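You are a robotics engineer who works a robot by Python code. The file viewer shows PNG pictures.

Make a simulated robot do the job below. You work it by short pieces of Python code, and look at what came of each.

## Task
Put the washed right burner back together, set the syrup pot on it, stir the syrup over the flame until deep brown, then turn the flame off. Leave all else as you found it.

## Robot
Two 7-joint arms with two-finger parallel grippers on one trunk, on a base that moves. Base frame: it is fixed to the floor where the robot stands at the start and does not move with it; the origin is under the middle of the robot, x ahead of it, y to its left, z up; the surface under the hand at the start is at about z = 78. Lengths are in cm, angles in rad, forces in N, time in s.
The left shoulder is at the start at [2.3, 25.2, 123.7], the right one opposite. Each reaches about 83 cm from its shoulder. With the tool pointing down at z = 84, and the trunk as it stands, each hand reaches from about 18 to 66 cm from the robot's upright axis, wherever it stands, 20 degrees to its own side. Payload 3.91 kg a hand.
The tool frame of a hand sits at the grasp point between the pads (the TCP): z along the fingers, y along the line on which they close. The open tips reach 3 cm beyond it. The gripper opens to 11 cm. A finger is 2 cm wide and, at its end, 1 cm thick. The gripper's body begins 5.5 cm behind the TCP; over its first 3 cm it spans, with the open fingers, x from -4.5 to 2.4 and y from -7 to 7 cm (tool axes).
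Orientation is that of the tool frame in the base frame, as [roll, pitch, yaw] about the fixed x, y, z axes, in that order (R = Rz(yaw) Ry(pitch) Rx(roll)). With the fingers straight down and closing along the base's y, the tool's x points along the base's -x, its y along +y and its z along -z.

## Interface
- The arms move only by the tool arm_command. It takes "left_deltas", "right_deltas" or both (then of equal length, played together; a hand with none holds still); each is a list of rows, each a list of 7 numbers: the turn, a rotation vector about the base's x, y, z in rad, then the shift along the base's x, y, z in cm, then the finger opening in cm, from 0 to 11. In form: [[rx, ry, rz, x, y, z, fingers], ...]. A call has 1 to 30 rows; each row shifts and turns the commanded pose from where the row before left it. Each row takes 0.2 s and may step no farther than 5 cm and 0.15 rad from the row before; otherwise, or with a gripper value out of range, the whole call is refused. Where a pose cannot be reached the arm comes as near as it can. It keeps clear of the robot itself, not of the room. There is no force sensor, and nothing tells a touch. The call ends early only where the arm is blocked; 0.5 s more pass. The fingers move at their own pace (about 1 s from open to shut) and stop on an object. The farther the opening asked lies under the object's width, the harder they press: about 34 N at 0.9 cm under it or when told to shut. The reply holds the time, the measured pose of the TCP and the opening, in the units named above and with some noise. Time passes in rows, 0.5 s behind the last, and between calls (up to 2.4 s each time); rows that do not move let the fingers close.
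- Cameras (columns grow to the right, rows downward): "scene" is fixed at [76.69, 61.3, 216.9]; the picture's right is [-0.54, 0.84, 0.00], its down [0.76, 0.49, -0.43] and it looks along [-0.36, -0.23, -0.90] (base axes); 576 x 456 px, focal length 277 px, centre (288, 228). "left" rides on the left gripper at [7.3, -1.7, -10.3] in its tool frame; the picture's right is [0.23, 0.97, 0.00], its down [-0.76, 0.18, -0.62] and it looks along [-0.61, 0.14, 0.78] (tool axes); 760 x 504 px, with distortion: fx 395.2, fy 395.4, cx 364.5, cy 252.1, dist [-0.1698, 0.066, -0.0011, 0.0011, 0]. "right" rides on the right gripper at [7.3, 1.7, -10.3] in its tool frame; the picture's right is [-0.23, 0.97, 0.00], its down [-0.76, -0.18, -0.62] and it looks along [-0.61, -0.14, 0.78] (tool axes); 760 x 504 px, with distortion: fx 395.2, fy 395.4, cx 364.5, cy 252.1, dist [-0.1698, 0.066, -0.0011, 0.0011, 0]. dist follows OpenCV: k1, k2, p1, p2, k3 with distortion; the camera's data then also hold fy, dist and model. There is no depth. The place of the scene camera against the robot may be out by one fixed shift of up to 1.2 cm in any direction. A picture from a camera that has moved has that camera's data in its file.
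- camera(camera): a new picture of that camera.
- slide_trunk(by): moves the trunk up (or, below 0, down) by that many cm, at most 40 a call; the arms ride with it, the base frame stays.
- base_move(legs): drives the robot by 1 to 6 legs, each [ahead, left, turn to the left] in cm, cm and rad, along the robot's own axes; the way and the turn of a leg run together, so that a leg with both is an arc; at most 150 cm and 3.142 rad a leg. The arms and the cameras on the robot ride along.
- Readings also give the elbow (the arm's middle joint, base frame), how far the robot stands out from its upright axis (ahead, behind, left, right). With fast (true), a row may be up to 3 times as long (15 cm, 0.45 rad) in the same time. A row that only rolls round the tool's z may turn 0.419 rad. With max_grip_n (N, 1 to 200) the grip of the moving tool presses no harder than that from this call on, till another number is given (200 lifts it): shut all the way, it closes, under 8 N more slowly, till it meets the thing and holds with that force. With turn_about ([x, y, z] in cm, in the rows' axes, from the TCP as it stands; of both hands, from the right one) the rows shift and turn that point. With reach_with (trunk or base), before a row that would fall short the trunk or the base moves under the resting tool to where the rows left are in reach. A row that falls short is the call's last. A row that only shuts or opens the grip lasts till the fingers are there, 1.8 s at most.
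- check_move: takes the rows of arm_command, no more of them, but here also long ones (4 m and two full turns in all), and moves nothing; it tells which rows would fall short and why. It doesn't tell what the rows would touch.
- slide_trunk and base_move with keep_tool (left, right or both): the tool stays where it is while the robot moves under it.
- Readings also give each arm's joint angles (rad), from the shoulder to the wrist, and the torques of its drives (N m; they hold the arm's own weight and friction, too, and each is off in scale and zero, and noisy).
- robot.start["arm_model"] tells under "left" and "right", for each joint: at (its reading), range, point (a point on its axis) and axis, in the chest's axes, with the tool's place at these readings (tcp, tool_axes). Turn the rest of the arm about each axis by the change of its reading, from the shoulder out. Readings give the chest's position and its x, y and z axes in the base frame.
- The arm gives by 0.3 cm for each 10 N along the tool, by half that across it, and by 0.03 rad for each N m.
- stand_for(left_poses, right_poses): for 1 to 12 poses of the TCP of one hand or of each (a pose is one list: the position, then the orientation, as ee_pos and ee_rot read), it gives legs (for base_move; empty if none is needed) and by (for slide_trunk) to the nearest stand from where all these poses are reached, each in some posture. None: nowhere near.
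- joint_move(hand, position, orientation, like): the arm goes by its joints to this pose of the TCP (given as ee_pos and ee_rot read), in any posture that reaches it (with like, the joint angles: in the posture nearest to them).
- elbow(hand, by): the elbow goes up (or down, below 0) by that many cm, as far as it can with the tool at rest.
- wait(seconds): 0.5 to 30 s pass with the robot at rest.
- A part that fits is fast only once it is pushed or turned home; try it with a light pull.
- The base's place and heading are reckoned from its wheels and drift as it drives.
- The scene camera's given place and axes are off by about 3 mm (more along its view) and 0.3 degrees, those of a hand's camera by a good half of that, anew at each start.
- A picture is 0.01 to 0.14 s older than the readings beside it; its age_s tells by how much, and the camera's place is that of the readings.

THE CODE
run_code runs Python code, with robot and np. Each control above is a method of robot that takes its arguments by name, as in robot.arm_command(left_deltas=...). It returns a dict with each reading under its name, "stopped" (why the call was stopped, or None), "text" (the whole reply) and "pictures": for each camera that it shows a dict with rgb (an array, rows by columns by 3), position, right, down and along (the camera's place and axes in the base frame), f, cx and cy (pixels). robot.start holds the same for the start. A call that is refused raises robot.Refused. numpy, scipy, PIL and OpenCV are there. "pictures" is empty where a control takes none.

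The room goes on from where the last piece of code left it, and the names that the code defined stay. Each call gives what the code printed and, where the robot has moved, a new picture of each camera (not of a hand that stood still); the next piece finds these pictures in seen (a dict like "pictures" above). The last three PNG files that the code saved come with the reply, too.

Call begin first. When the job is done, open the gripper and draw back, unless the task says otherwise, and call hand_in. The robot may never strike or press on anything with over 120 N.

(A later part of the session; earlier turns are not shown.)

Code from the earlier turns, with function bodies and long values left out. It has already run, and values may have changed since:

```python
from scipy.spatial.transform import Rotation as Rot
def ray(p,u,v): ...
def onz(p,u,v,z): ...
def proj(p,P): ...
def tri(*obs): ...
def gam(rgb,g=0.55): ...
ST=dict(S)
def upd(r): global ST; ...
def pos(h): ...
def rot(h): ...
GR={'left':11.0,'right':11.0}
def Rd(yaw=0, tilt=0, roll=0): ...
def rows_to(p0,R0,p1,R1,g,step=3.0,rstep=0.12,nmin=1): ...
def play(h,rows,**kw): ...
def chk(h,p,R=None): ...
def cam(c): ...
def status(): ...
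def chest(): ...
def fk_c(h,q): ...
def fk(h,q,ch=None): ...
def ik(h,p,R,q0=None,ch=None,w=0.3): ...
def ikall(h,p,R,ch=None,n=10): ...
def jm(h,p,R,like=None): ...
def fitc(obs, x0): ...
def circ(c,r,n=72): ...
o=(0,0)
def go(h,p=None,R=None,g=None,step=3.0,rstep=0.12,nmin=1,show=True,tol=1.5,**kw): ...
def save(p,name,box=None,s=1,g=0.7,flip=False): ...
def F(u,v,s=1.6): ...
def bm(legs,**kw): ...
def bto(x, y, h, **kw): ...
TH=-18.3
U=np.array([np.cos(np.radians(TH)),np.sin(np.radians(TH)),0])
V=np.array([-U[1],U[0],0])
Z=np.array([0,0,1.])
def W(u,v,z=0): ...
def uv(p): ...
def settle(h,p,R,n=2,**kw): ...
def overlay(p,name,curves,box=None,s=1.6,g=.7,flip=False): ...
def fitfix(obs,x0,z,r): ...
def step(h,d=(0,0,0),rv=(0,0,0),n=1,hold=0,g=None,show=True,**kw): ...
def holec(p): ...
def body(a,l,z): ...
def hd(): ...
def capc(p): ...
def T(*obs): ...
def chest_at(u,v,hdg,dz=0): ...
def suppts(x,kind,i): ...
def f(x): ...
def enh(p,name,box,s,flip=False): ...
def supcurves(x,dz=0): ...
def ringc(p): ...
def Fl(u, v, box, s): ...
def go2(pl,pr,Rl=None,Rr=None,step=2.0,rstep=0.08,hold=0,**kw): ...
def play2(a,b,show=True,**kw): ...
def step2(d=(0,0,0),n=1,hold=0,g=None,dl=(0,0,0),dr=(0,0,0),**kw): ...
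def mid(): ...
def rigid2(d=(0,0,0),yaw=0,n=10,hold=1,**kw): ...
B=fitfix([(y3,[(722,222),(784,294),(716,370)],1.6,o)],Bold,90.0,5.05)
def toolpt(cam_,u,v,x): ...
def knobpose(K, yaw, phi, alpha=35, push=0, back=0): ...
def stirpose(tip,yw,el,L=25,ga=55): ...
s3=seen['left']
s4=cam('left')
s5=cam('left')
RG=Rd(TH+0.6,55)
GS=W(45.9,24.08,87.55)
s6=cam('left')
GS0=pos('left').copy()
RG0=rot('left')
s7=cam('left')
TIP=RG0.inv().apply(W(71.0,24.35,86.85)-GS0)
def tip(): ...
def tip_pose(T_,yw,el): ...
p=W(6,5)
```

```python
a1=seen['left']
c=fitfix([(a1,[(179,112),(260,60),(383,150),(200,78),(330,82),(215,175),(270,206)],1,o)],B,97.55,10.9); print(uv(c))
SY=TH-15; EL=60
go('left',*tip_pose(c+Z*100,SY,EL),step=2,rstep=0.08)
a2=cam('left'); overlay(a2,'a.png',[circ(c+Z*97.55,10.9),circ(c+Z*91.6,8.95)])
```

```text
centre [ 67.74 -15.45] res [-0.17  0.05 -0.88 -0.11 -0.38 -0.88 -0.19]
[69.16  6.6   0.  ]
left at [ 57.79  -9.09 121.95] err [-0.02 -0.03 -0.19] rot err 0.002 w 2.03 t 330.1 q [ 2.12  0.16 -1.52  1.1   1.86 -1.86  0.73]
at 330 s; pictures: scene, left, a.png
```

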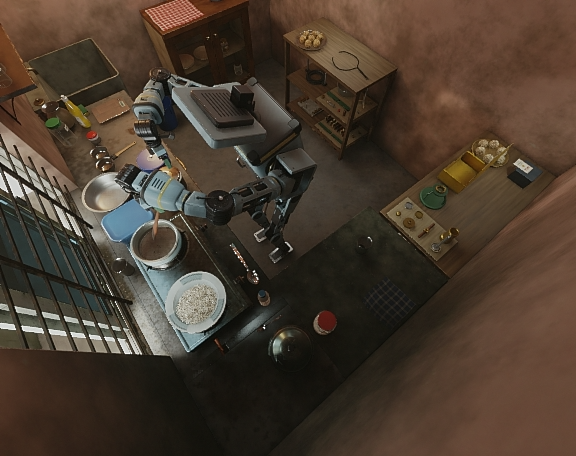

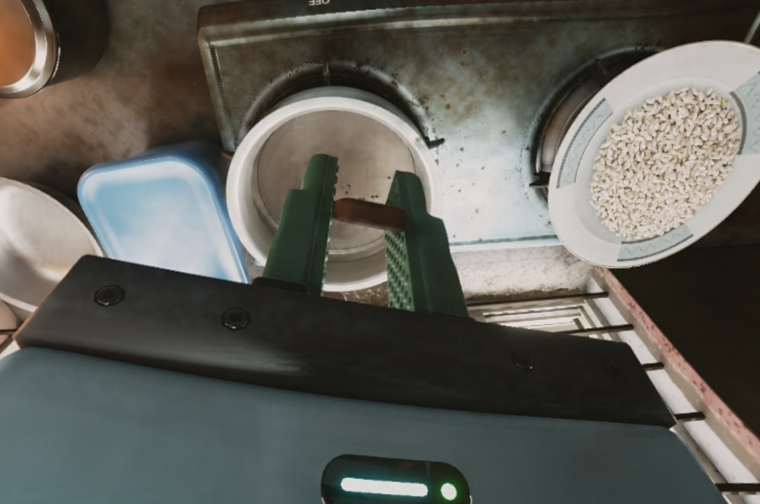

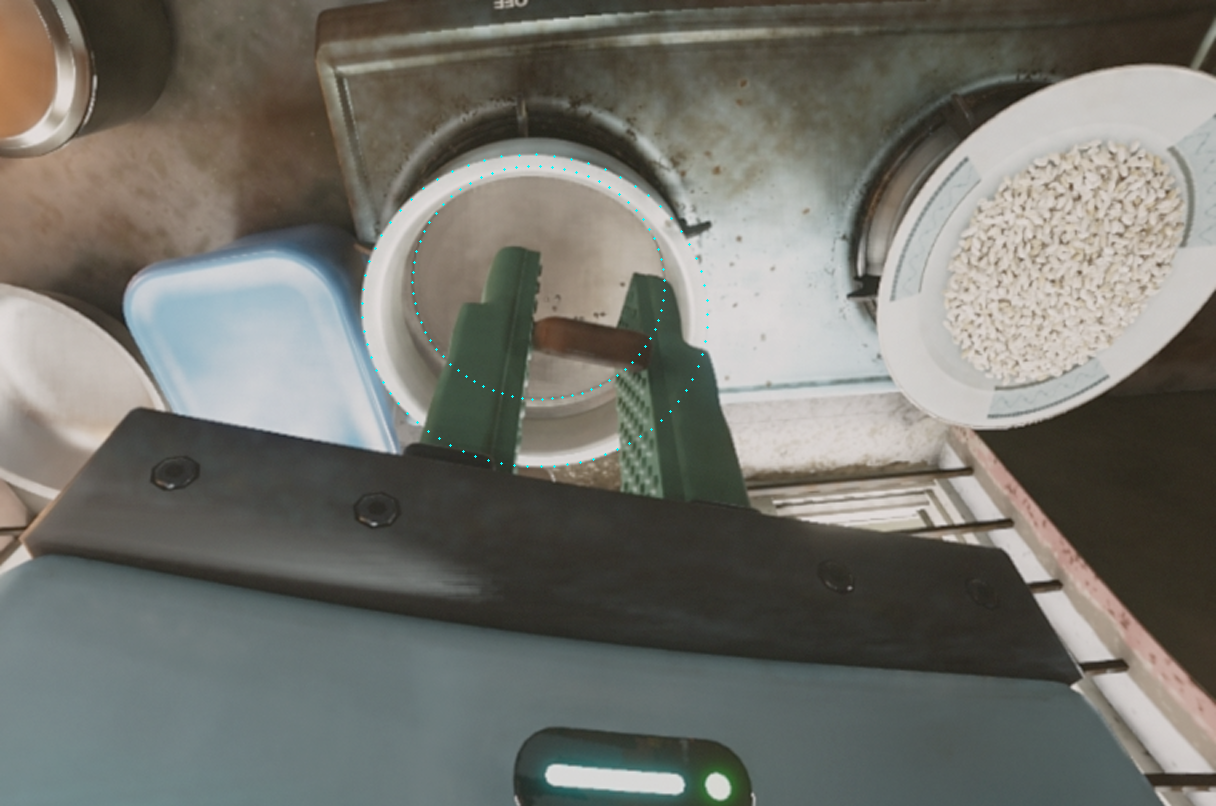

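```python
PC=fitfix([(a2,[(362,310),(535,154),(706,300),(540,465),(412,200),(655,200),(410,420)],1.6,o)],c,97.55,10.85); print(uv(PC))
print(ik('right',W(58,-12,110),Rd(TH+50,0)))
go('right',W(52,-18,111),Rd(TH+25,0))
go('right',W(58,-11,110),Rd(TH+55,0))
go('left',*tip_pose(PC+Z*93,SY,EL),step=1.5)
a3=cam('right')
def blade():
    T_=tip(); R_=rot('left'); y=R_.apply([0,1,0]); d=R_.apply([-np.cos(np.radians(55)),0,np.sin(np.radians(55))])
    return [np.linspace(T_-2.2*y,T_+2.2*y,7),np.linspace(T_,T_-15*d,16)]
overlay(a3,'a.png',[circ(PC+Z*97.55,10.85)]+blade(),flip=True)
```

```text
centre [ 67.71 -15.49] res [-0.02  0.06  0.05 -0.07 -0.09  0.13  0.27]
[69.15  6.55  0.  ]
(array([ 2.02,  0.55, -1.71,  1.51,  1.75, -1.55,  0.08]), np.float64(0.0014813656689332863), np.float64(0.4522997416596857))
right at [ 43.8  -33.56 110.94] err [ 0.08 -0.14 -0.06] rot err 0.005 w 8.01 t 331.4 q [ 2.04  0.8  -1.66  1.81  1.74 -1.6   0.57]
right at [ 51.7  -28.61 110.05] err [0.09 0.05 0.05] rot err 0.011 w 8.01 t 332.8 q [ 1.97  0.53 -1.64  1.51  1.71 -1.59  0.01]
left at [ 57.65  -9.07 115.22] err [-0.13  0.03  0.08] rot err 0.003 w 2.03 t 334.2 q [ 2.02  0.2  -1.57  1.22  1.8  -1.74  0.77]
at 334 s; pictures: scene, right, left, a.png
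```

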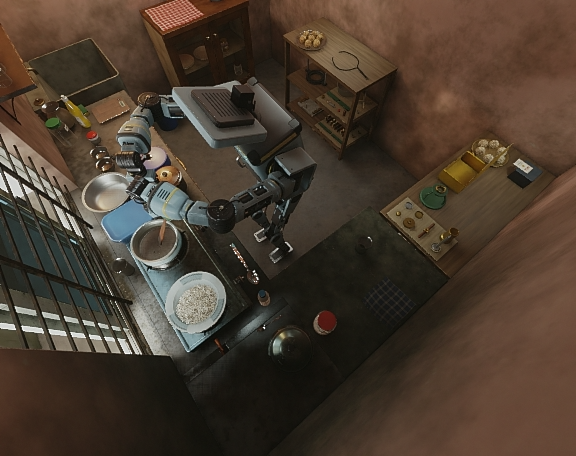

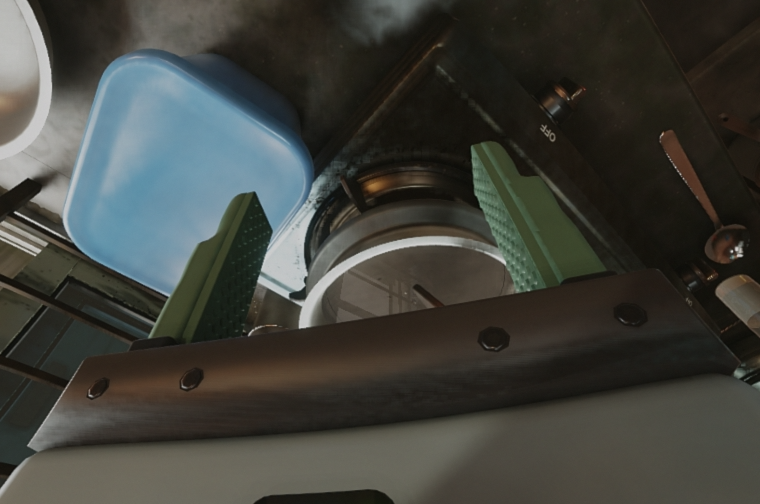

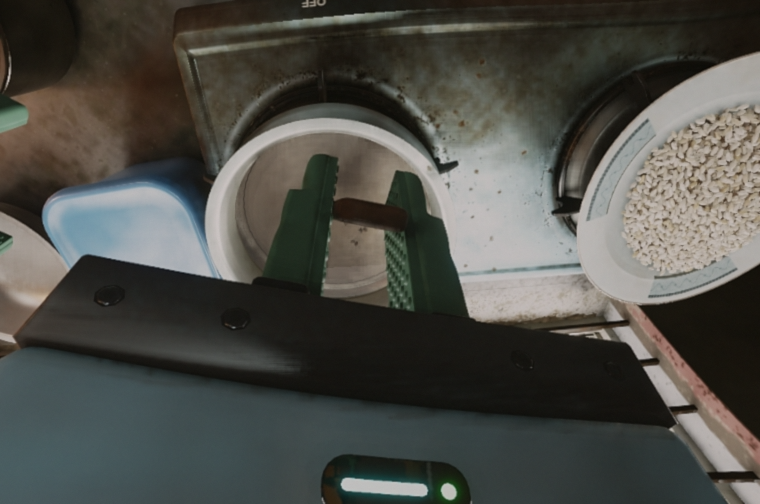

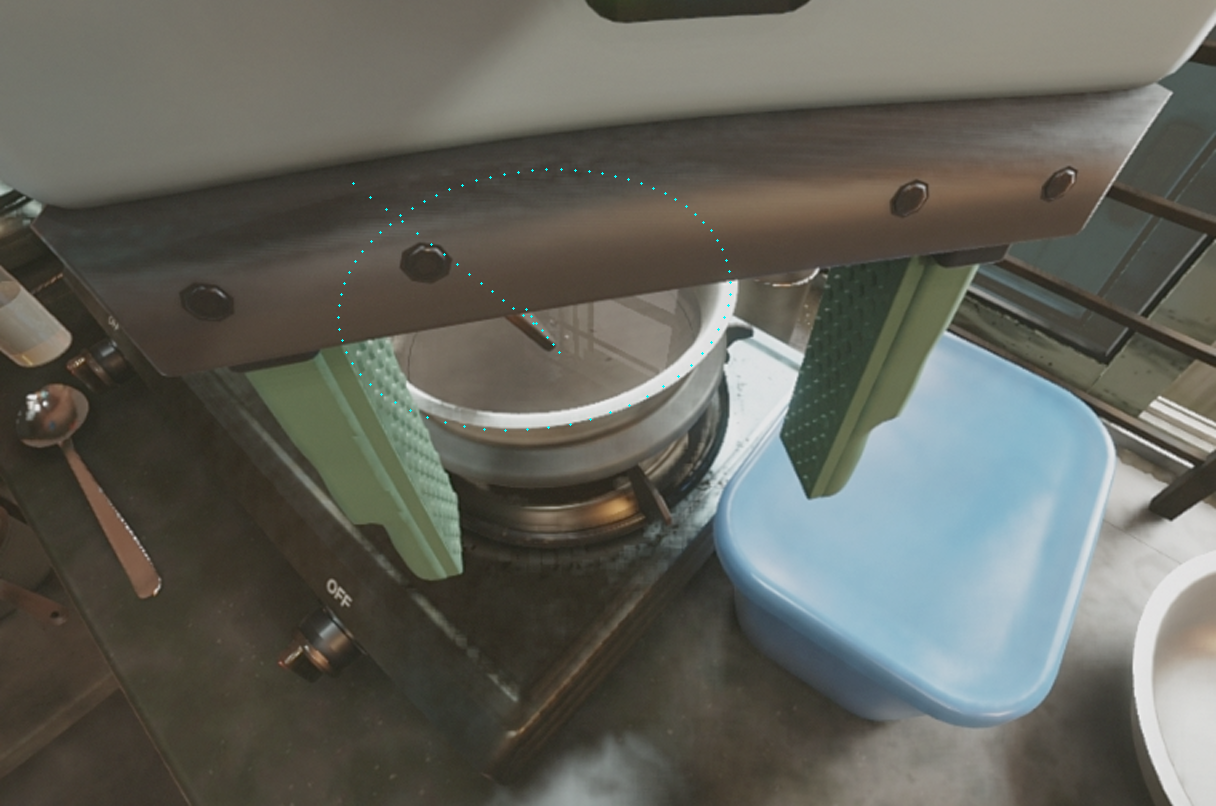

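```python
go('right',W(59,-11,110),Rd(TH+55,16))
step('left',Z*(91.9-tip()[2]),n=2,hold=1)
base_tq=np.mean([np.array(step('left',hold=0,show=False) and ST['left_joint torques']) for i in range(3)],0); print(base_tq)
for i in range(8):
    step('left',Z*(-0.2),hold=1,show=False)
    dq=np.array(ST['left_joint torques'])-base_tq; print('tip',tip(),'dq',dq)
    if dq[0]<-1.8 or abs(dq[4])>0.4 or abs(dq[5])>0.4: break
a4=cam('right'); overlay(a4,'a.png',[circ(PC+Z*97.55,10.85)]+blade(),flip=True)
```

```text
right at [ 52.42 -28.94 110.03] err [-0.14  0.03  0.03] rot err 0.007 w 8.01 t 335.2 q [ 1.94  0.67 -1.6   1.64  1.66 -1.34  0.02]
left [ 57.73  -9.   114.06] w 2.03 tq [19.97  1.68  7.38 -1.61 -0.08  0.13  0.  ] t 335.9
[20.54  1.11  7.43 -1.58 -0.07  0.04 -0.03]
tip [ 67.72 -15.53  91.75] dq [-0.8   0.42  0.07  0.23 -0.04  0.07  0.01]
tip [ 67.72 -15.28  91.57] dq [-0.37  0.38  0.09  0.31 -0.07  0.08  0.05]
tip [ 67.82 -15.42  91.5 ] dq [-1.97  0.41 -0.52 -0.02  0.11 -0.14  0.04]
at 340 s; pictures: scene, right, left, a.png
```

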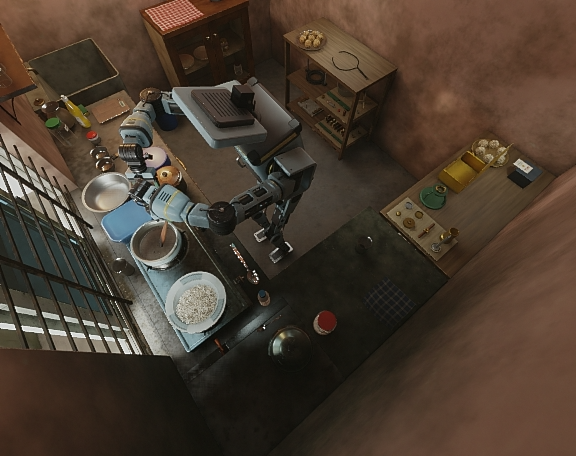

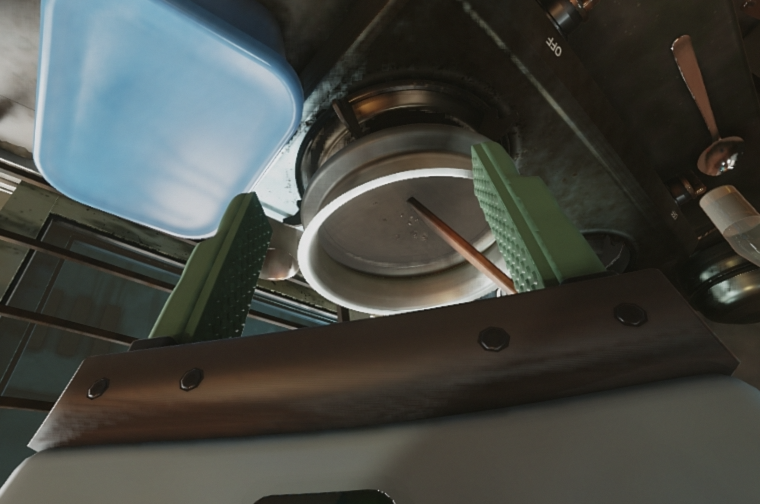

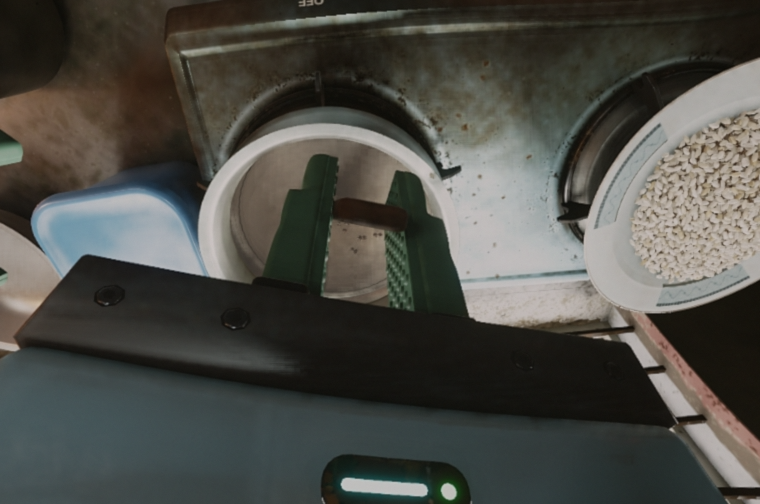

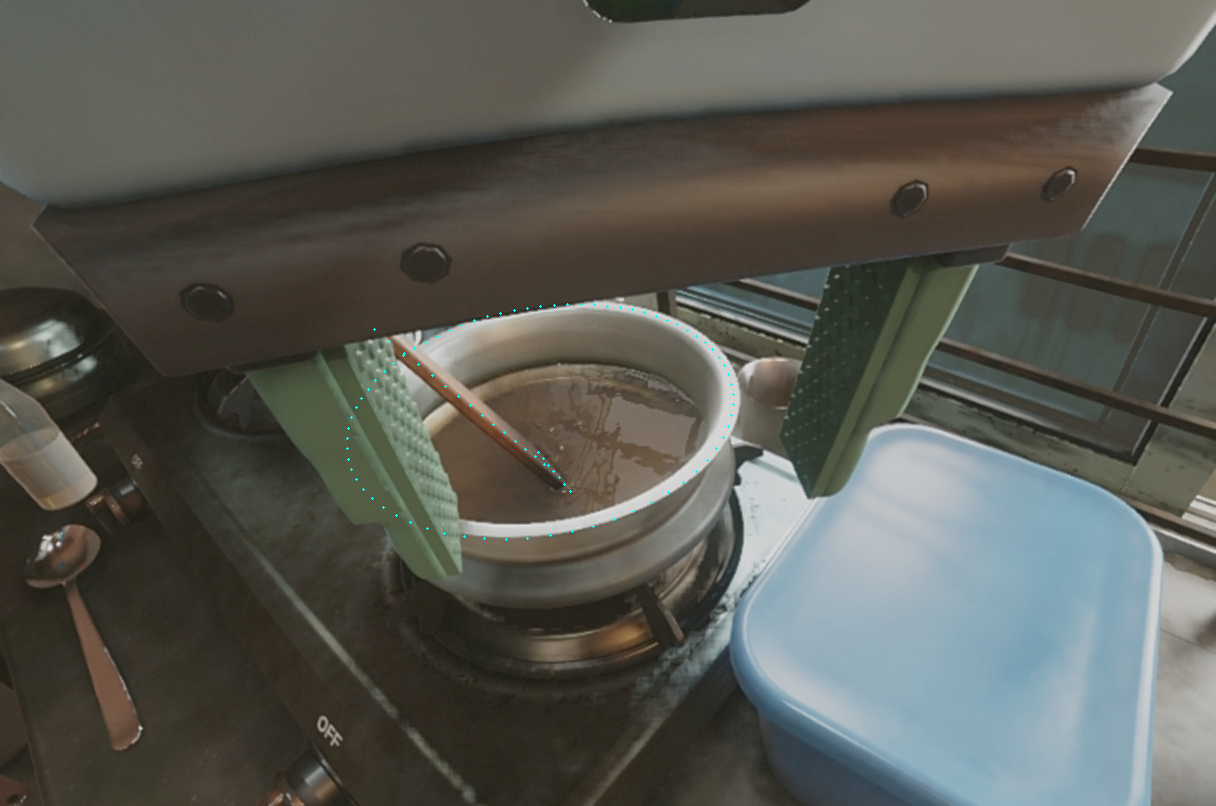

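```python
def tq(h,n=3):
    out=[];ps=[]
    for i in range(n):
        cam('scene'); out.append(ST[h+'_joint torques']); ps.append(tip())
    return np.mean(out,0),np.mean(ps,0)
t_,p_=tq('left'); print(p_,t_-base_tq)
for i in range(2):
    step('left',Z*(-0.15),hold=1,show=False); t_,p_=tq('left'); print(p_,t_-base_tq)
for i in range(4):
    step('left',Z*(0.15),hold=1,show=False); t_,p_=tq('left'); print(p_,t_-base_tq)
```

```text
[ 67.82 -15.42  91.5 ] [-1.97  0.41 -0.52 -0.02  0.11 -0.14  0.04]
[ 67.68 -15.41  91.51] [-2.94  0.29 -1.19  0.18  0.09 -0.13  0.04]
[ 67.7  -15.34  91.48] [-3.82  0.05 -1.85  0.29 -0.08  0.11  0.05]
[ 67.81 -15.28  91.4 ] [-2.04  0.48 -0.53 -0.19  0.19 -0.27 -0.  ]
[ 67.75 -15.31  91.4 ] [-0.64 -0.36 -0.04  0.09  0.19 -0.26 -0.02]
[ 67.58 -15.14  91.37] [ 0.14  0.17  0.41 -0.14  0.11 -0.11 -0.01]
[ 67.57 -15.16  91.54] [-0.45 -0.76  0.21 -0.46  0.   -0.   -0.01]
at 345 s; pictures: scene
```

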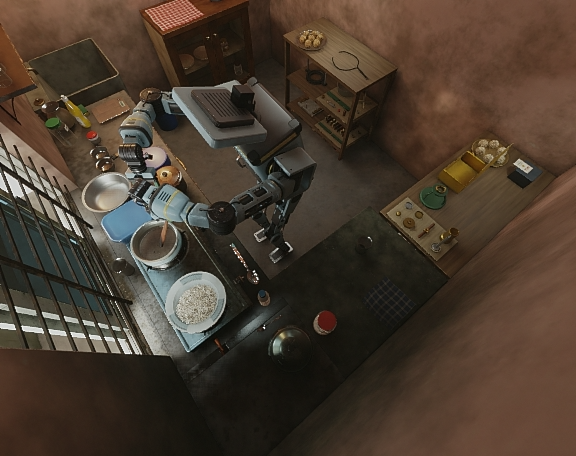

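```python
SF=Rot.from_euler('z',SY,degrees=True).apply([1,0,0]); SL=np.array([-SF[1],SF[0],0])
ZT=91.62; PH=[0.0]
RSt=Rd(SY,55-EL)
def stir_pt(th):
    lap=th/(2*np.pi); k=1-0.45*np.exp(-((((lap)%4)-3.0)/0.55)**2)
    return PC+1.1*SF+k*(4.9*np.cos(th)*SF+5.2*np.sin(th)*SL)+Z*ZT
CMD={'tip':None}
def stir_rows(n,per=12):
    cur=tip() if CMD['tip'] is None else CMD['tip']; rows=[]
    for i in range(n):
        PH[0]+=2*np.pi/per; d=stir_pt(PH[0])-cur
        if np.linalg.norm(d)>4: d*=4/np.linalg.norm(d)
        cur=cur+d; rows.append([0,0,0]+list(d)+[0])
    CMD['tip']=cur
    return rows
def stir(n=30,right=None,**kw):
    if right is not None: n=max(n,len(right))
    a=stir_rows(n)
    if right is None: r=play('left',a)
    else:
        b=list(right)+[[0]*6+[GR['right']]]*(n-len(right)); r=play2(a,b,show=False,**kw)
    return r
CMD['tip']=tip()*[1,1,0]+Z*91.57
for i in range(8):
    r=stir(3); print(ST['t'],tip()-PC,'cmd',CMD['tip']-PC,np.array(ST['left_joint torques']))
a5=cam('right'); overlay(a5,'a.png',[circ(PC+Z*97.55,10.85)]+blade(),flip=True)
```

```text
346.2 [ 3.87  3.72 91.58] cmd [ 3.77  3.74 91.62] [20.92  0.38  7.37 -1.89 -0.13 -0.08 -0.1 ]
347.4 [-3.35  2.05 91.69] cmd [-3.18  2.09 91.62] [18.83  0.91  7.86 -1.79 -0.11  0.1  -0.09]
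348.6 [-1.94 -4.95 91.8 ] cmd [-1.94 -4.95 91.62] [21.05  2.24  6.94 -1.65 -0.15  0.14 -0.06]
349.8 [ 4.95 -3.26 91.74] cmd [ 5.01 -3.29 91.62] [22.04  0.99  5.12 -1.51 -0.1  -0.01  0.03]
351.0 [ 3.77  3.73 91.81] cmd [ 3.77  3.74 91.62] [20.14  0.59  7.75 -1.87  0.01 -0.02 -0.06]
352.1 [-3.16  2.05 91.75] cmd [-3.17  2.09 91.62] [19.13  1.39  8.27 -1.92  0.01  0.16 -0.1 ]
353.2 [-2.12 -4.87 91.62] cmd [-1.93 -4.94 91.62] [20.65  2.2   6.9  -1.67 -0.15  0.13  0.01]
354.3 [ 4.89 -3.29 91.49] cmd [ 4.95 -3.25 91.62] [21.74  2.09  5.14 -1.16 -0.17  0.09 -0.01]
at 355 s; pictures: scene, left, a.png
```

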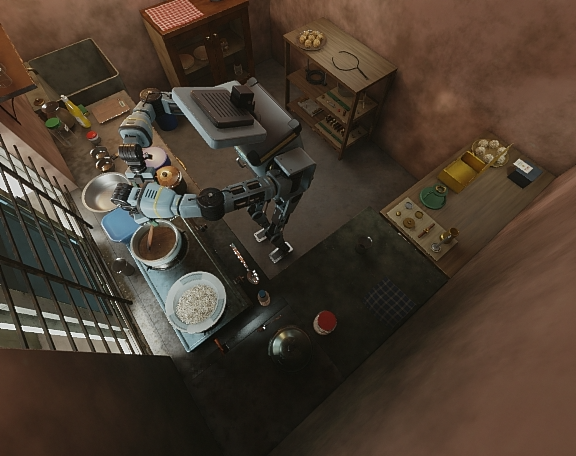

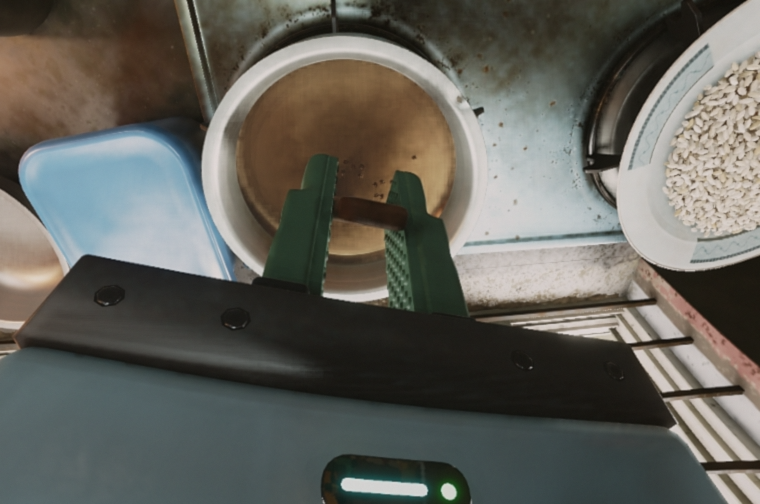

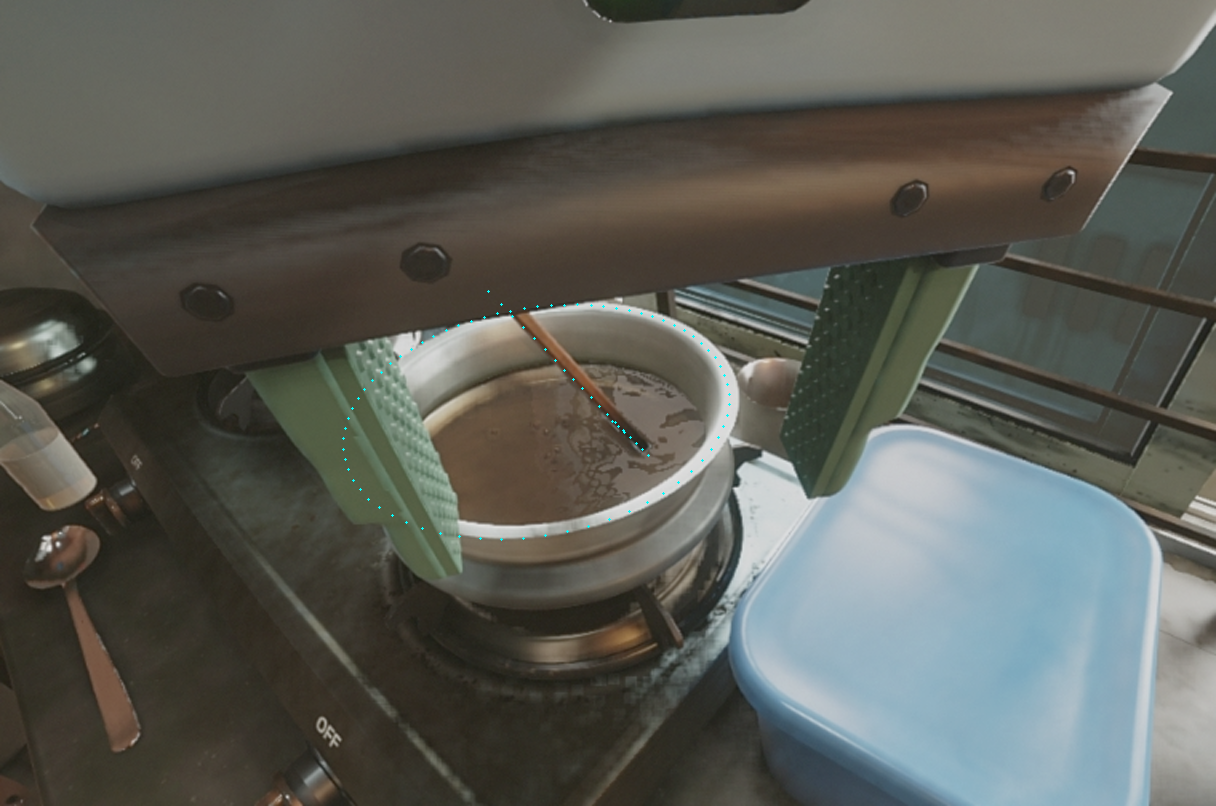

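```python
cold=seen['left']
go('right',W(46,-14,110),Rd(TH+10,10))
go('right',W(44,0,100),Rd(TH,18),g=6.2); n1=cam('right'); save(n1,'a.png',s=1.6,g=.6,flip=True)
go('right',W(42,4,91),Rd(TH,40)); n2=cam('right'); save(n2,'b.png',s=1.6,g=.6,flip=True)
print(uv(ST['right_elbow']),tip()-PC)
```

```text
right at [ 39.11 -27.64 109.87] err [-0.17  0.1  -0.13] rot err 0.009 w 8.01 t 357.0 q [ 2.06  0.86 -1.66  2.18  1.59 -1.48  1.15]
right at [ 41.75 -13.82 100.18] err [-0.02 -0.    0.18] rot err 0.007 w 6.22 t 358.9 q [ 1.86  0.39 -1.78  2.13  1.2  -1.45  1.78]
right at [41.28 -9.35 90.99] err [ 0.15  0.04 -0.01] rot err 0.010 w 6.22 t 360.7 q [ 1.68  0.12 -2.06  2.1   0.58 -1.61  2.19]
[ 41.33 -21.86 117.11] [ 4.97 -3.19 91.58]
at 361 s; pictures: scene, right, a.png, b.png
```

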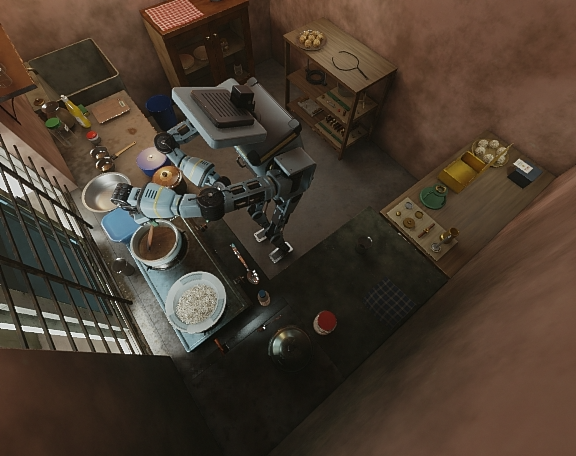

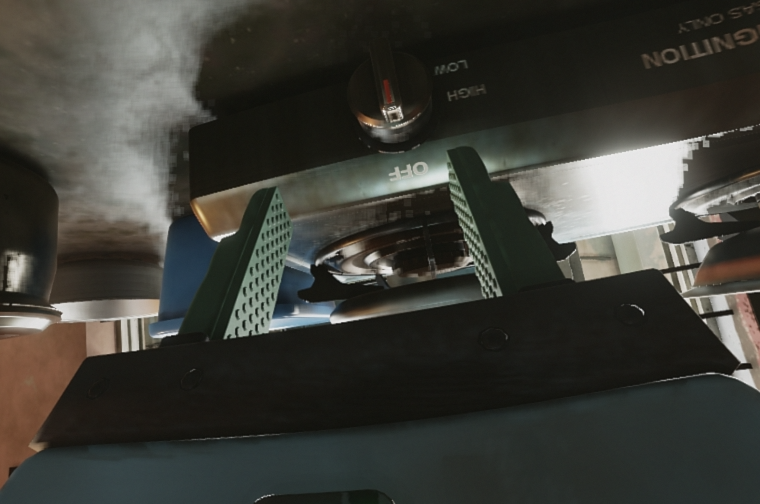

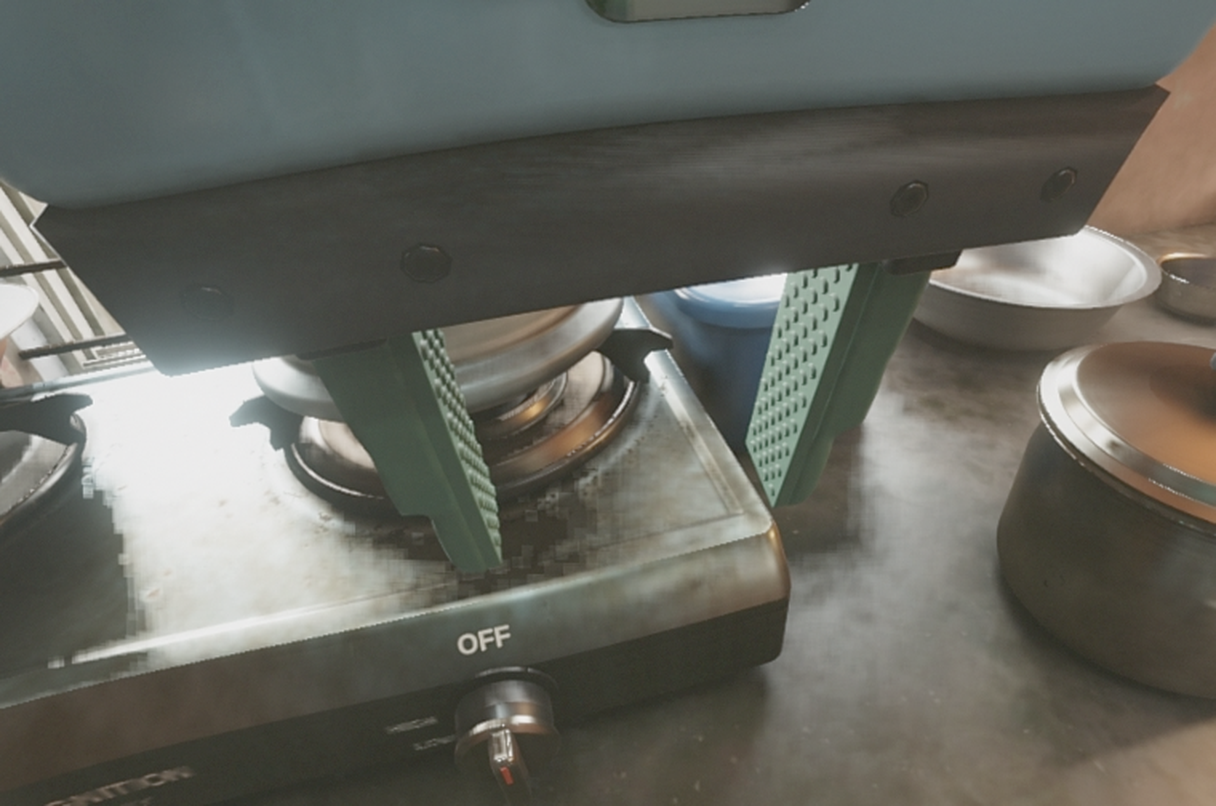

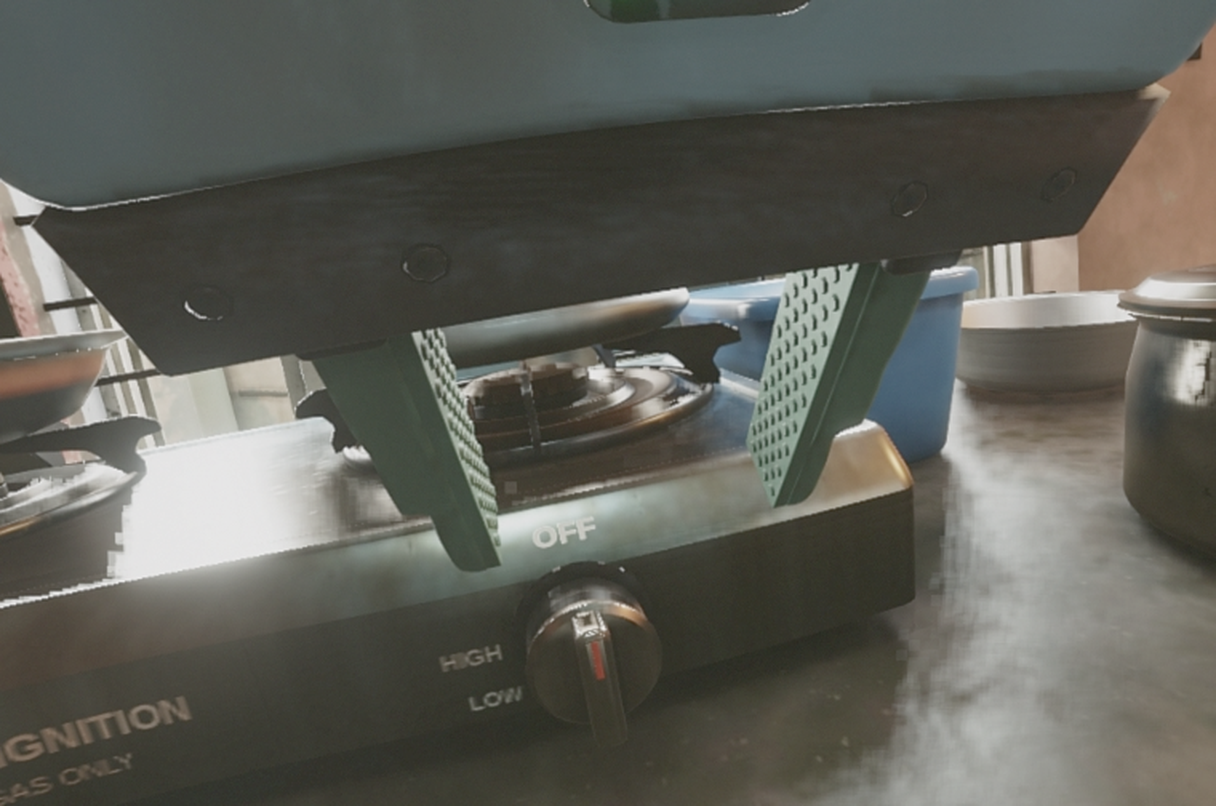

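```python
def TF(*obs):
    X,r=tri(*[(p,*F(u,v)) for p,u,v in obs]); return uv(X).round(2),r
print('red top',TF((n1,505,769),(n2,596,644)))
print('red bot',TF((n1,509,783),(n2,601,679)))
print('OFF',TF((n1,484,640),(n2,564,533)))
print('HIGH',TF((n1,412,726),(n2,471,659)))
print('LOW',TF((n1,435,743),(n2,496,699)))
print('corner',TF((n1,779,657),(n2,914,598)))
def onu(p,u_,v_,uu):
    o_,d_=ray(p,*F(u_,v_)); return uv(o_+d_*(uu-o_@U)/(d_@U))
for q in((527,665),(662,655),(590,597),(585,723),(610,746)): print(q,onu(n2,*q,47.5))
print('fin bot',onu(n2,610,746,45.9))
```

```text
red top (array([46.03,  5.65, 83.87]), [0.08, 0.08])
red bot (array([46.01,  5.72, 82.69]), [0.1, 0.1])
OFF (array([51.02,  5.91, 85.39]), [0.06, 0.06])
HIGH (array([49.82,  9.93, 81.92]), [0.08, 0.08])
LOW (array([49.86,  9.41, 80.09]), [0.06, 0.06])
corner (array([50.49, -7.52, 79.51]), [0.09, 0.09])
(527, 665) [47.5   7.77 82.7 ]
(662, 655) [47.5   3.53 81.97]
(590, 597) [47.5   5.45 84.57]
(585, 723) [47.5   6.37 80.08]
(610, 746) [47.5   5.72 78.93]
fin bot [45.9   5.74 80.3 ]
at 361 s; pictures: none, as the robot has not moved
```

```python
K=W(50.0,5.80,82.25); KY=TH+2
def path_rows(poses,p0,R0,g,step=3,rstep=0.12):
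    rows=[]
    for p1,R1 in poses:
        rows+=rows_to(p0,R0,p1,R1,g,step,rstep); p0,R0=np.array(p1),R1
    return rows
def chkpath(poses):
    rows=path_rows(poses,pos('right'),rot('right'),6.2,40,0.5)
    print(len(rows),robot.check_move(right_deltas=[[float(x) for x in q] for q in rows])['text'])
ps=[knobpose(K,KY,0,back=4),knobpose(K,KY,-45,back=4),knobpose(K,KY,-45)]+[knobpose(K,KY,a) for a in(-22,0,22,47)]
chkpath(ps)
q=ST['right_joint angles']
for p_,R_ in ps:
    q,e,m=ik('right',p_,R_,q); print(uv(p_),q,'e%.1f m%.2f'%(e,m),uv(fk('right',q)[2][3]))
def lowest(p_,R_,g=4.3):
    pts=[[x,y,z] for x in(-4.5,2.4) for y in(-5.3,5.3) for z in(-5.5,-8.5)]+[[x,s*(g/2+1),3] for x in(-1,1) for s in(-1,1)]+[[x,s*(g/2+2),0.5] for x in(-1,1.2) for s in(-1,1)]
    P=p_+R_.apply(pts); return P[:,2].min().round(2),(P@U).max().round(2)
for a in(-60,-45,0,45,60,70): print(a,lowest(*knobpose(K,KY,a)),lowest(*knobpose(K,KY,a),6.0))
```

```text
8 every row is in reach
[43.07  5.56 85.77] [ 0.72  0.24 -1.43  1.93 -0.44 -1.58  1.37] e0.0 m0.42 [ 23.99 -25.55  94.11]
[43.16  3.07 84.74] [ 0.17  0.32 -0.82  2.01 -0.42 -0.68  1.51] e0.0 m0.50 [  7.86 -28.6   90.82]
[46.37  4.81 83.11] [ 0.27  0.27 -0.85  1.86 -0.42 -0.65  1.57] e0.0 m0.65 [ 11.14 -26.98  90.56]
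[46.36  5.22 83.38] [ 0.41  0.24 -1.02  1.87 -0.48 -1.04  1.38] e0.0 m0.64 [ 15.32 -25.9   90.98]
[46.34  5.67 83.47] [ 0.43  0.12 -1.05  1.8  -0.61 -1.29  1.08] e0.0 m0.52 [ 15.89 -21.64  90.66]
[46.33  6.13 83.38] [ 0.41 -0.02 -1.04  1.66 -0.83 -1.44  0.8 ] e0.0 m0.38 [ 15.39 -17.02  90.7 ]
[46.31  6.56 83.08] [ 0.42 -0.15 -1.06  1.43 -1.08 -1.54  0.56] e0.0 m0.26 [ 15.45 -12.95  91.39]
-60 (np.float64(78.63), np.float64(49.44)) (np.float64(77.9), np.float64(49.45))
-45 (np.float64(79.09), np.float64(49.46)) (np.float64(78.49), np.float64(49.48))
0 (np.float64(80.93), np.float64(49.48)) (np.float64(80.93), np.float64(49.51))
45 (np.float64(79.09), np.float64(49.44)) (np.float64(78.49), np.float64(49.46))
60 (np.float64(78.63), np.float64(49.42)) (np.float64(77.9), np.float64(49.43))
70 (np.float64(78.09), np.float64(49.4)) (np.float64(77.53), np.float64(49.41))
at 361 s; pictures: scene
```

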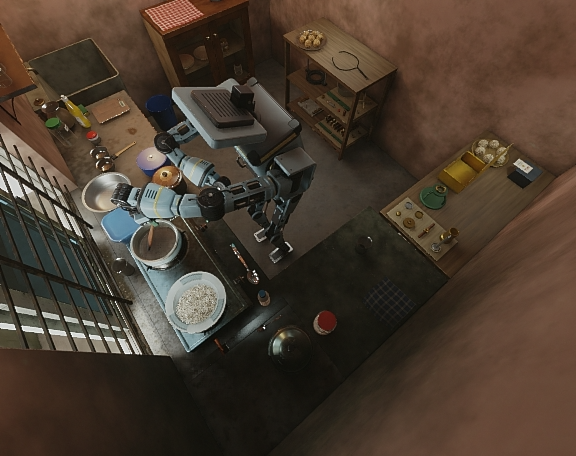

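```python
FLAME=(pos('right').copy(),rot('right'))
go('right',*knobpose(K,KY,0,back=5),g=5.7,step=2,rstep=0.1)
print(uv(ST['right_elbow']))
go('right',*knobpose(K,KY,-45,back=3.5),step=2,rstep=0.1)
print(uv(ST['right_elbow']))
AX=Rot.from_euler('z',KY,degrees=True).apply([1,0,0]); AL=np.array([-AX[1],AX[0],0])
def kcirc(d,r): 
    a=np.linspace(0,2*np.pi,40); return K-d*AX+r*(np.outer(np.cos(a),AL)+np.outer(np.sin(a),Z))
n3=cam('right'); overlay(n3,'a.png',[kcirc(2.5,2.15),kcirc(0,2.15)],g=.5,flip=True)
```

```text
right at [41.52 -8.12 86.4 ] err [-0.33 -0.1   0.06] rot err 0.008 w 5.7 t 362.5 q [ 1.56 -0.   -2.26  1.97  0.26 -1.7   2.31]
[ 40.12 -18.03 113.25]
right at [ 42.71 -10.63  84.31] err [ 0.32 -0.08 -0.22] rot err 0.008 w 5.7 t 364.6 q [ 1.16  0.48 -1.96  1.98 -0.52 -1.18  2.63]
[ 31.89 -33.3  103.57]
at 365 s; pictures: scene, right, a.png
```

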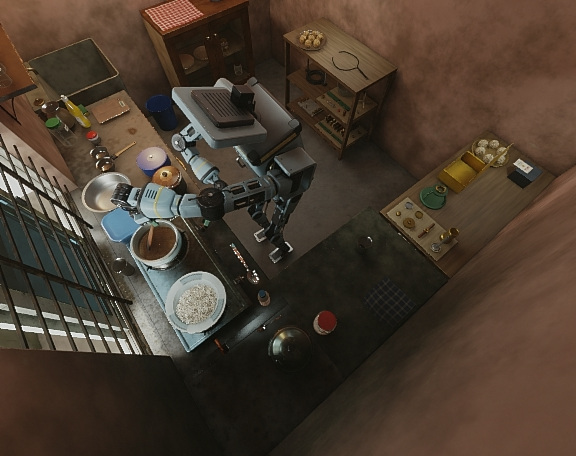

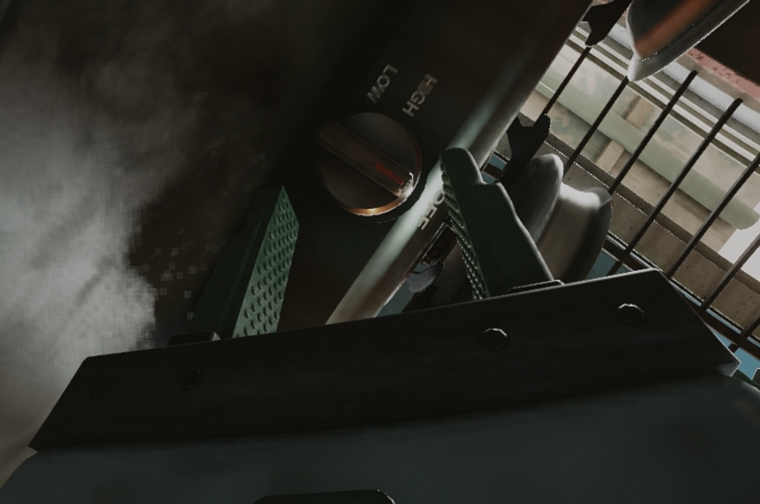

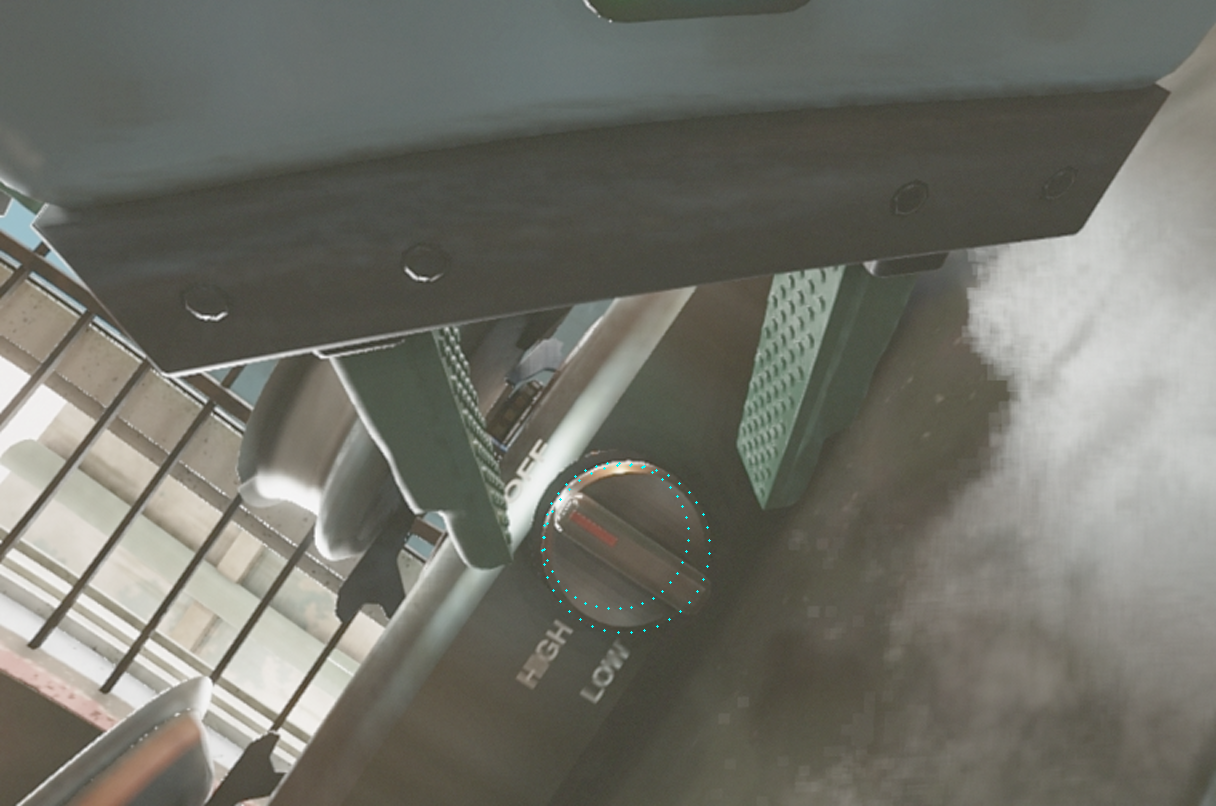

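```python
K=K+0.07*Z
p_,R_=knobpose(K,KY,-45)
go('right',p_,R_,step=1.0)
step('right',(p_-pos('right'))*0.6,hold=1)
step('right',g=0,hold=2,max_grip_n=200)
n4=cam('right'); save(n4,'a.png',s=1.5,g=.5,flip=True)
def wrench(h,dq):
    q=ST[h+'_joint angles']; P,Rm,pts=fk(h,q); J=np.zeros((6,7))
    for i in range(7):
        q2=np.array(q,float); q2[i]+=1e-4; P2,R2,_=fk(h,q2)
        J[:3,i]=(P2-P)/1e-4/100; J[3:,i]=Rot.from_matrix(R2@Rm.T).as_rotvec()/1e-4
    w=np.array([2,2,3,3,8,8,12.]); s=np.linalg.lstsq(J.T*w[:,None],dq*w,rcond=None)[0]
    return 'F(along,left,up)=%s Tccw=%.2f'%(np.array([s[:3]@AX,s[:3]@AL,s[2]]),-s[3:]@AX)
tq0=np.array(ST['right_joint torques']); P0=pos('right')
for i in range(3):
    step('right',AX*0.2,hold=1,show=False); print('moved',(pos('right')-P0)@AX,wrench('right',np.array(ST['right_joint torques'])-tq0))
n5=cam('right'); save(n5,'b.png',s=1.5,g=.5,flip=True)
```

```text
right at [ 45.52 -10.05  83.17] err [-0.02 -0.06 -0.01] rot err 0.007 w 5.7 t 366.4 q [ 1.16  0.43 -1.93  1.87 -0.49 -1.1   2.64]
right [ 45.51 -10.01  83.15] w 5.7 tq [12.66 -0.91  5.39  4.97 -0.88 -0.2   0.02] t 366.9
right [ 45.49 -10.    83.12] w 4.25 tq [12.43 -0.6   5.62  4.89 -0.91 -0.28  0.06] t 367.9
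moved 0.0 F(along,left,up)=[2.55 1.6  1.64] Tccw=0.25
moved 0.00959805291974996 F(along,left,up)=[ 6.25 -1.32  4.11] Tccw=0.11
moved 0.012404720008957777 F(along,left,up)=[11.67  1.66 -1.21] Tccw=-0.04
at 370 s; pictures: scene, right, a.png, b.png
```

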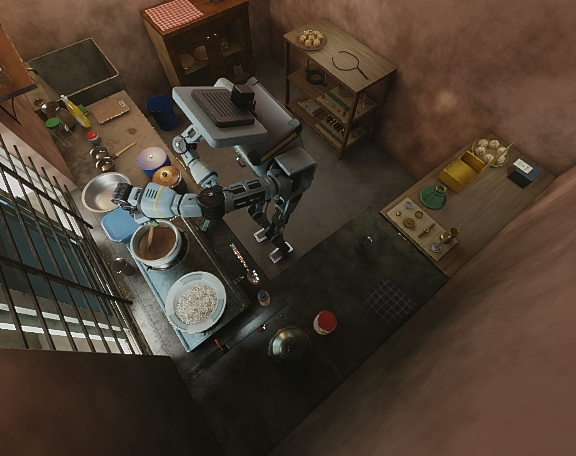

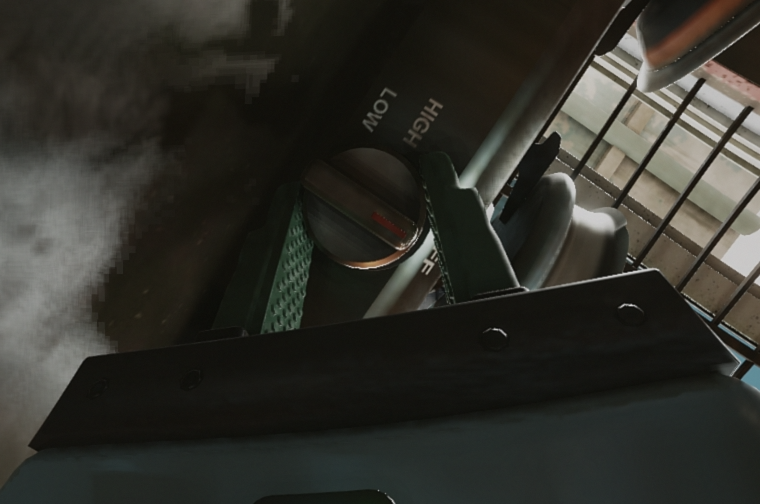

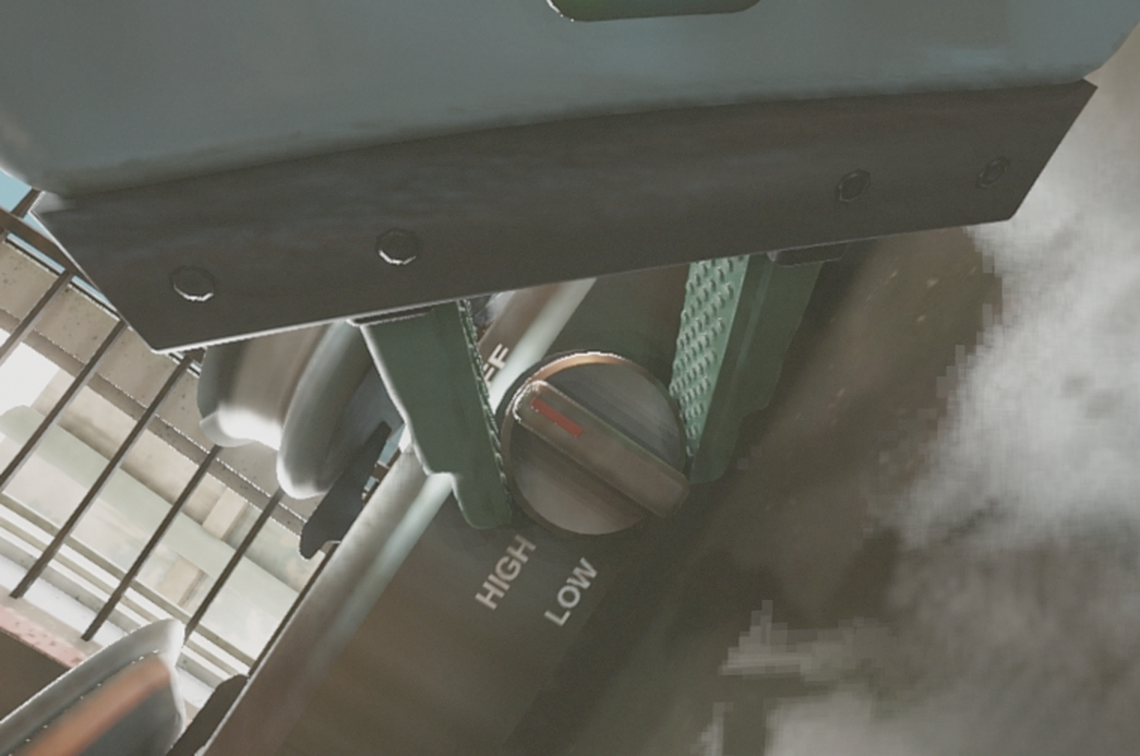

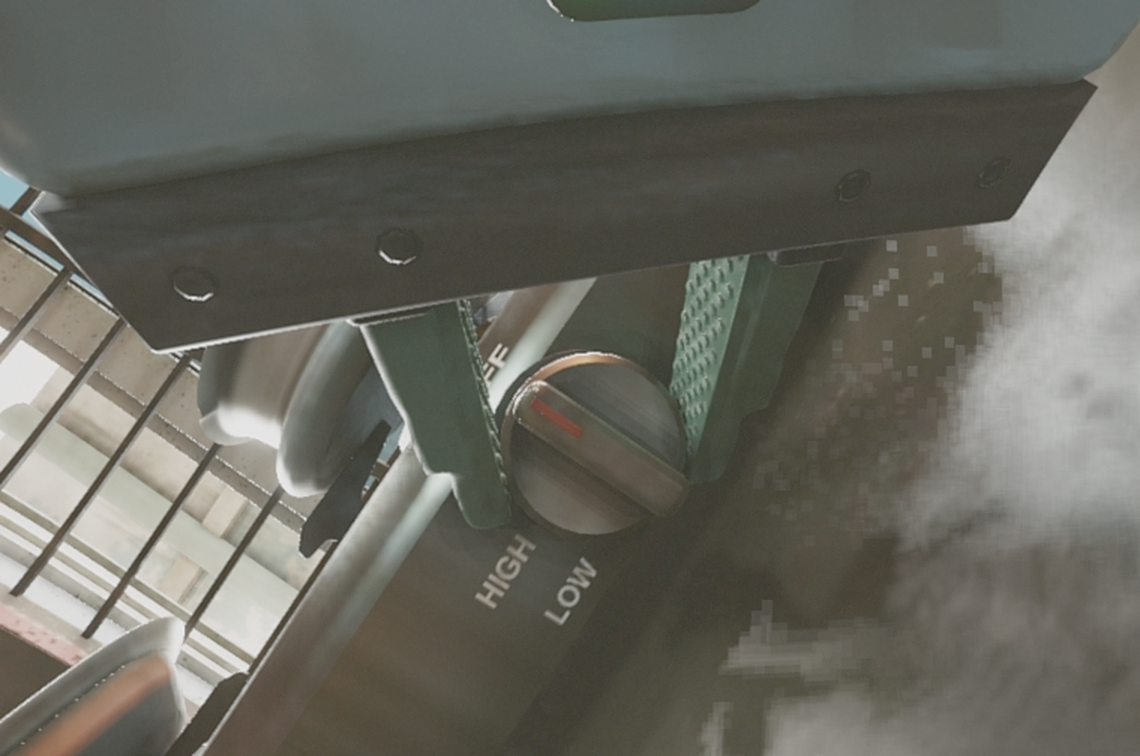

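```python
step('right',-AX*0.6,n=2,hold=1,show=False); print(wrench('right',np.array(ST['right_joint torques'])-tq0))
PHI=[-45.0]
def turn_rows(dphi,per=7.0,g=0):
    n=int(np.ceil(abs(dphi)/per)); rows=[]
    for i in range(n):
        p0,R0=knobpose(K,KY,PHI[0]); PHI[0]+=dphi/n; p1,R1=knobpose(K,KY,PHI[0])
        rows.append(list((R1*R0.inv()).as_rotvec())+list(p1-p0)+[g])
    return rows
def phinow(): return -np.degrees((rot('right')*knobpose(K,KY,0)[1].inv()).as_rotvec()@AX)
for i in range(2):
    play('right',turn_rows(5,2.5)+[[0]*7]); print(PHI,phinow(),wrench('right',np.array(ST['right_joint torques'])-tq0))
n6=cam('right'); save(n6,'a.png',s=1.5,g=.5,flip=True)
```

```text
F(along,left,up)=[2.97 4.32 5.84] Tccw=0.31
[-40.0] -40.1588569787332 F(along,left,up)=[2.59 2.73 7.68] Tccw=0.08
[-35.0] -35.03628351541714 F(along,left,up)=[4.27 5.51 8.44] Tccw=0.34
at 373 s; pictures: scene, right, a.png
```

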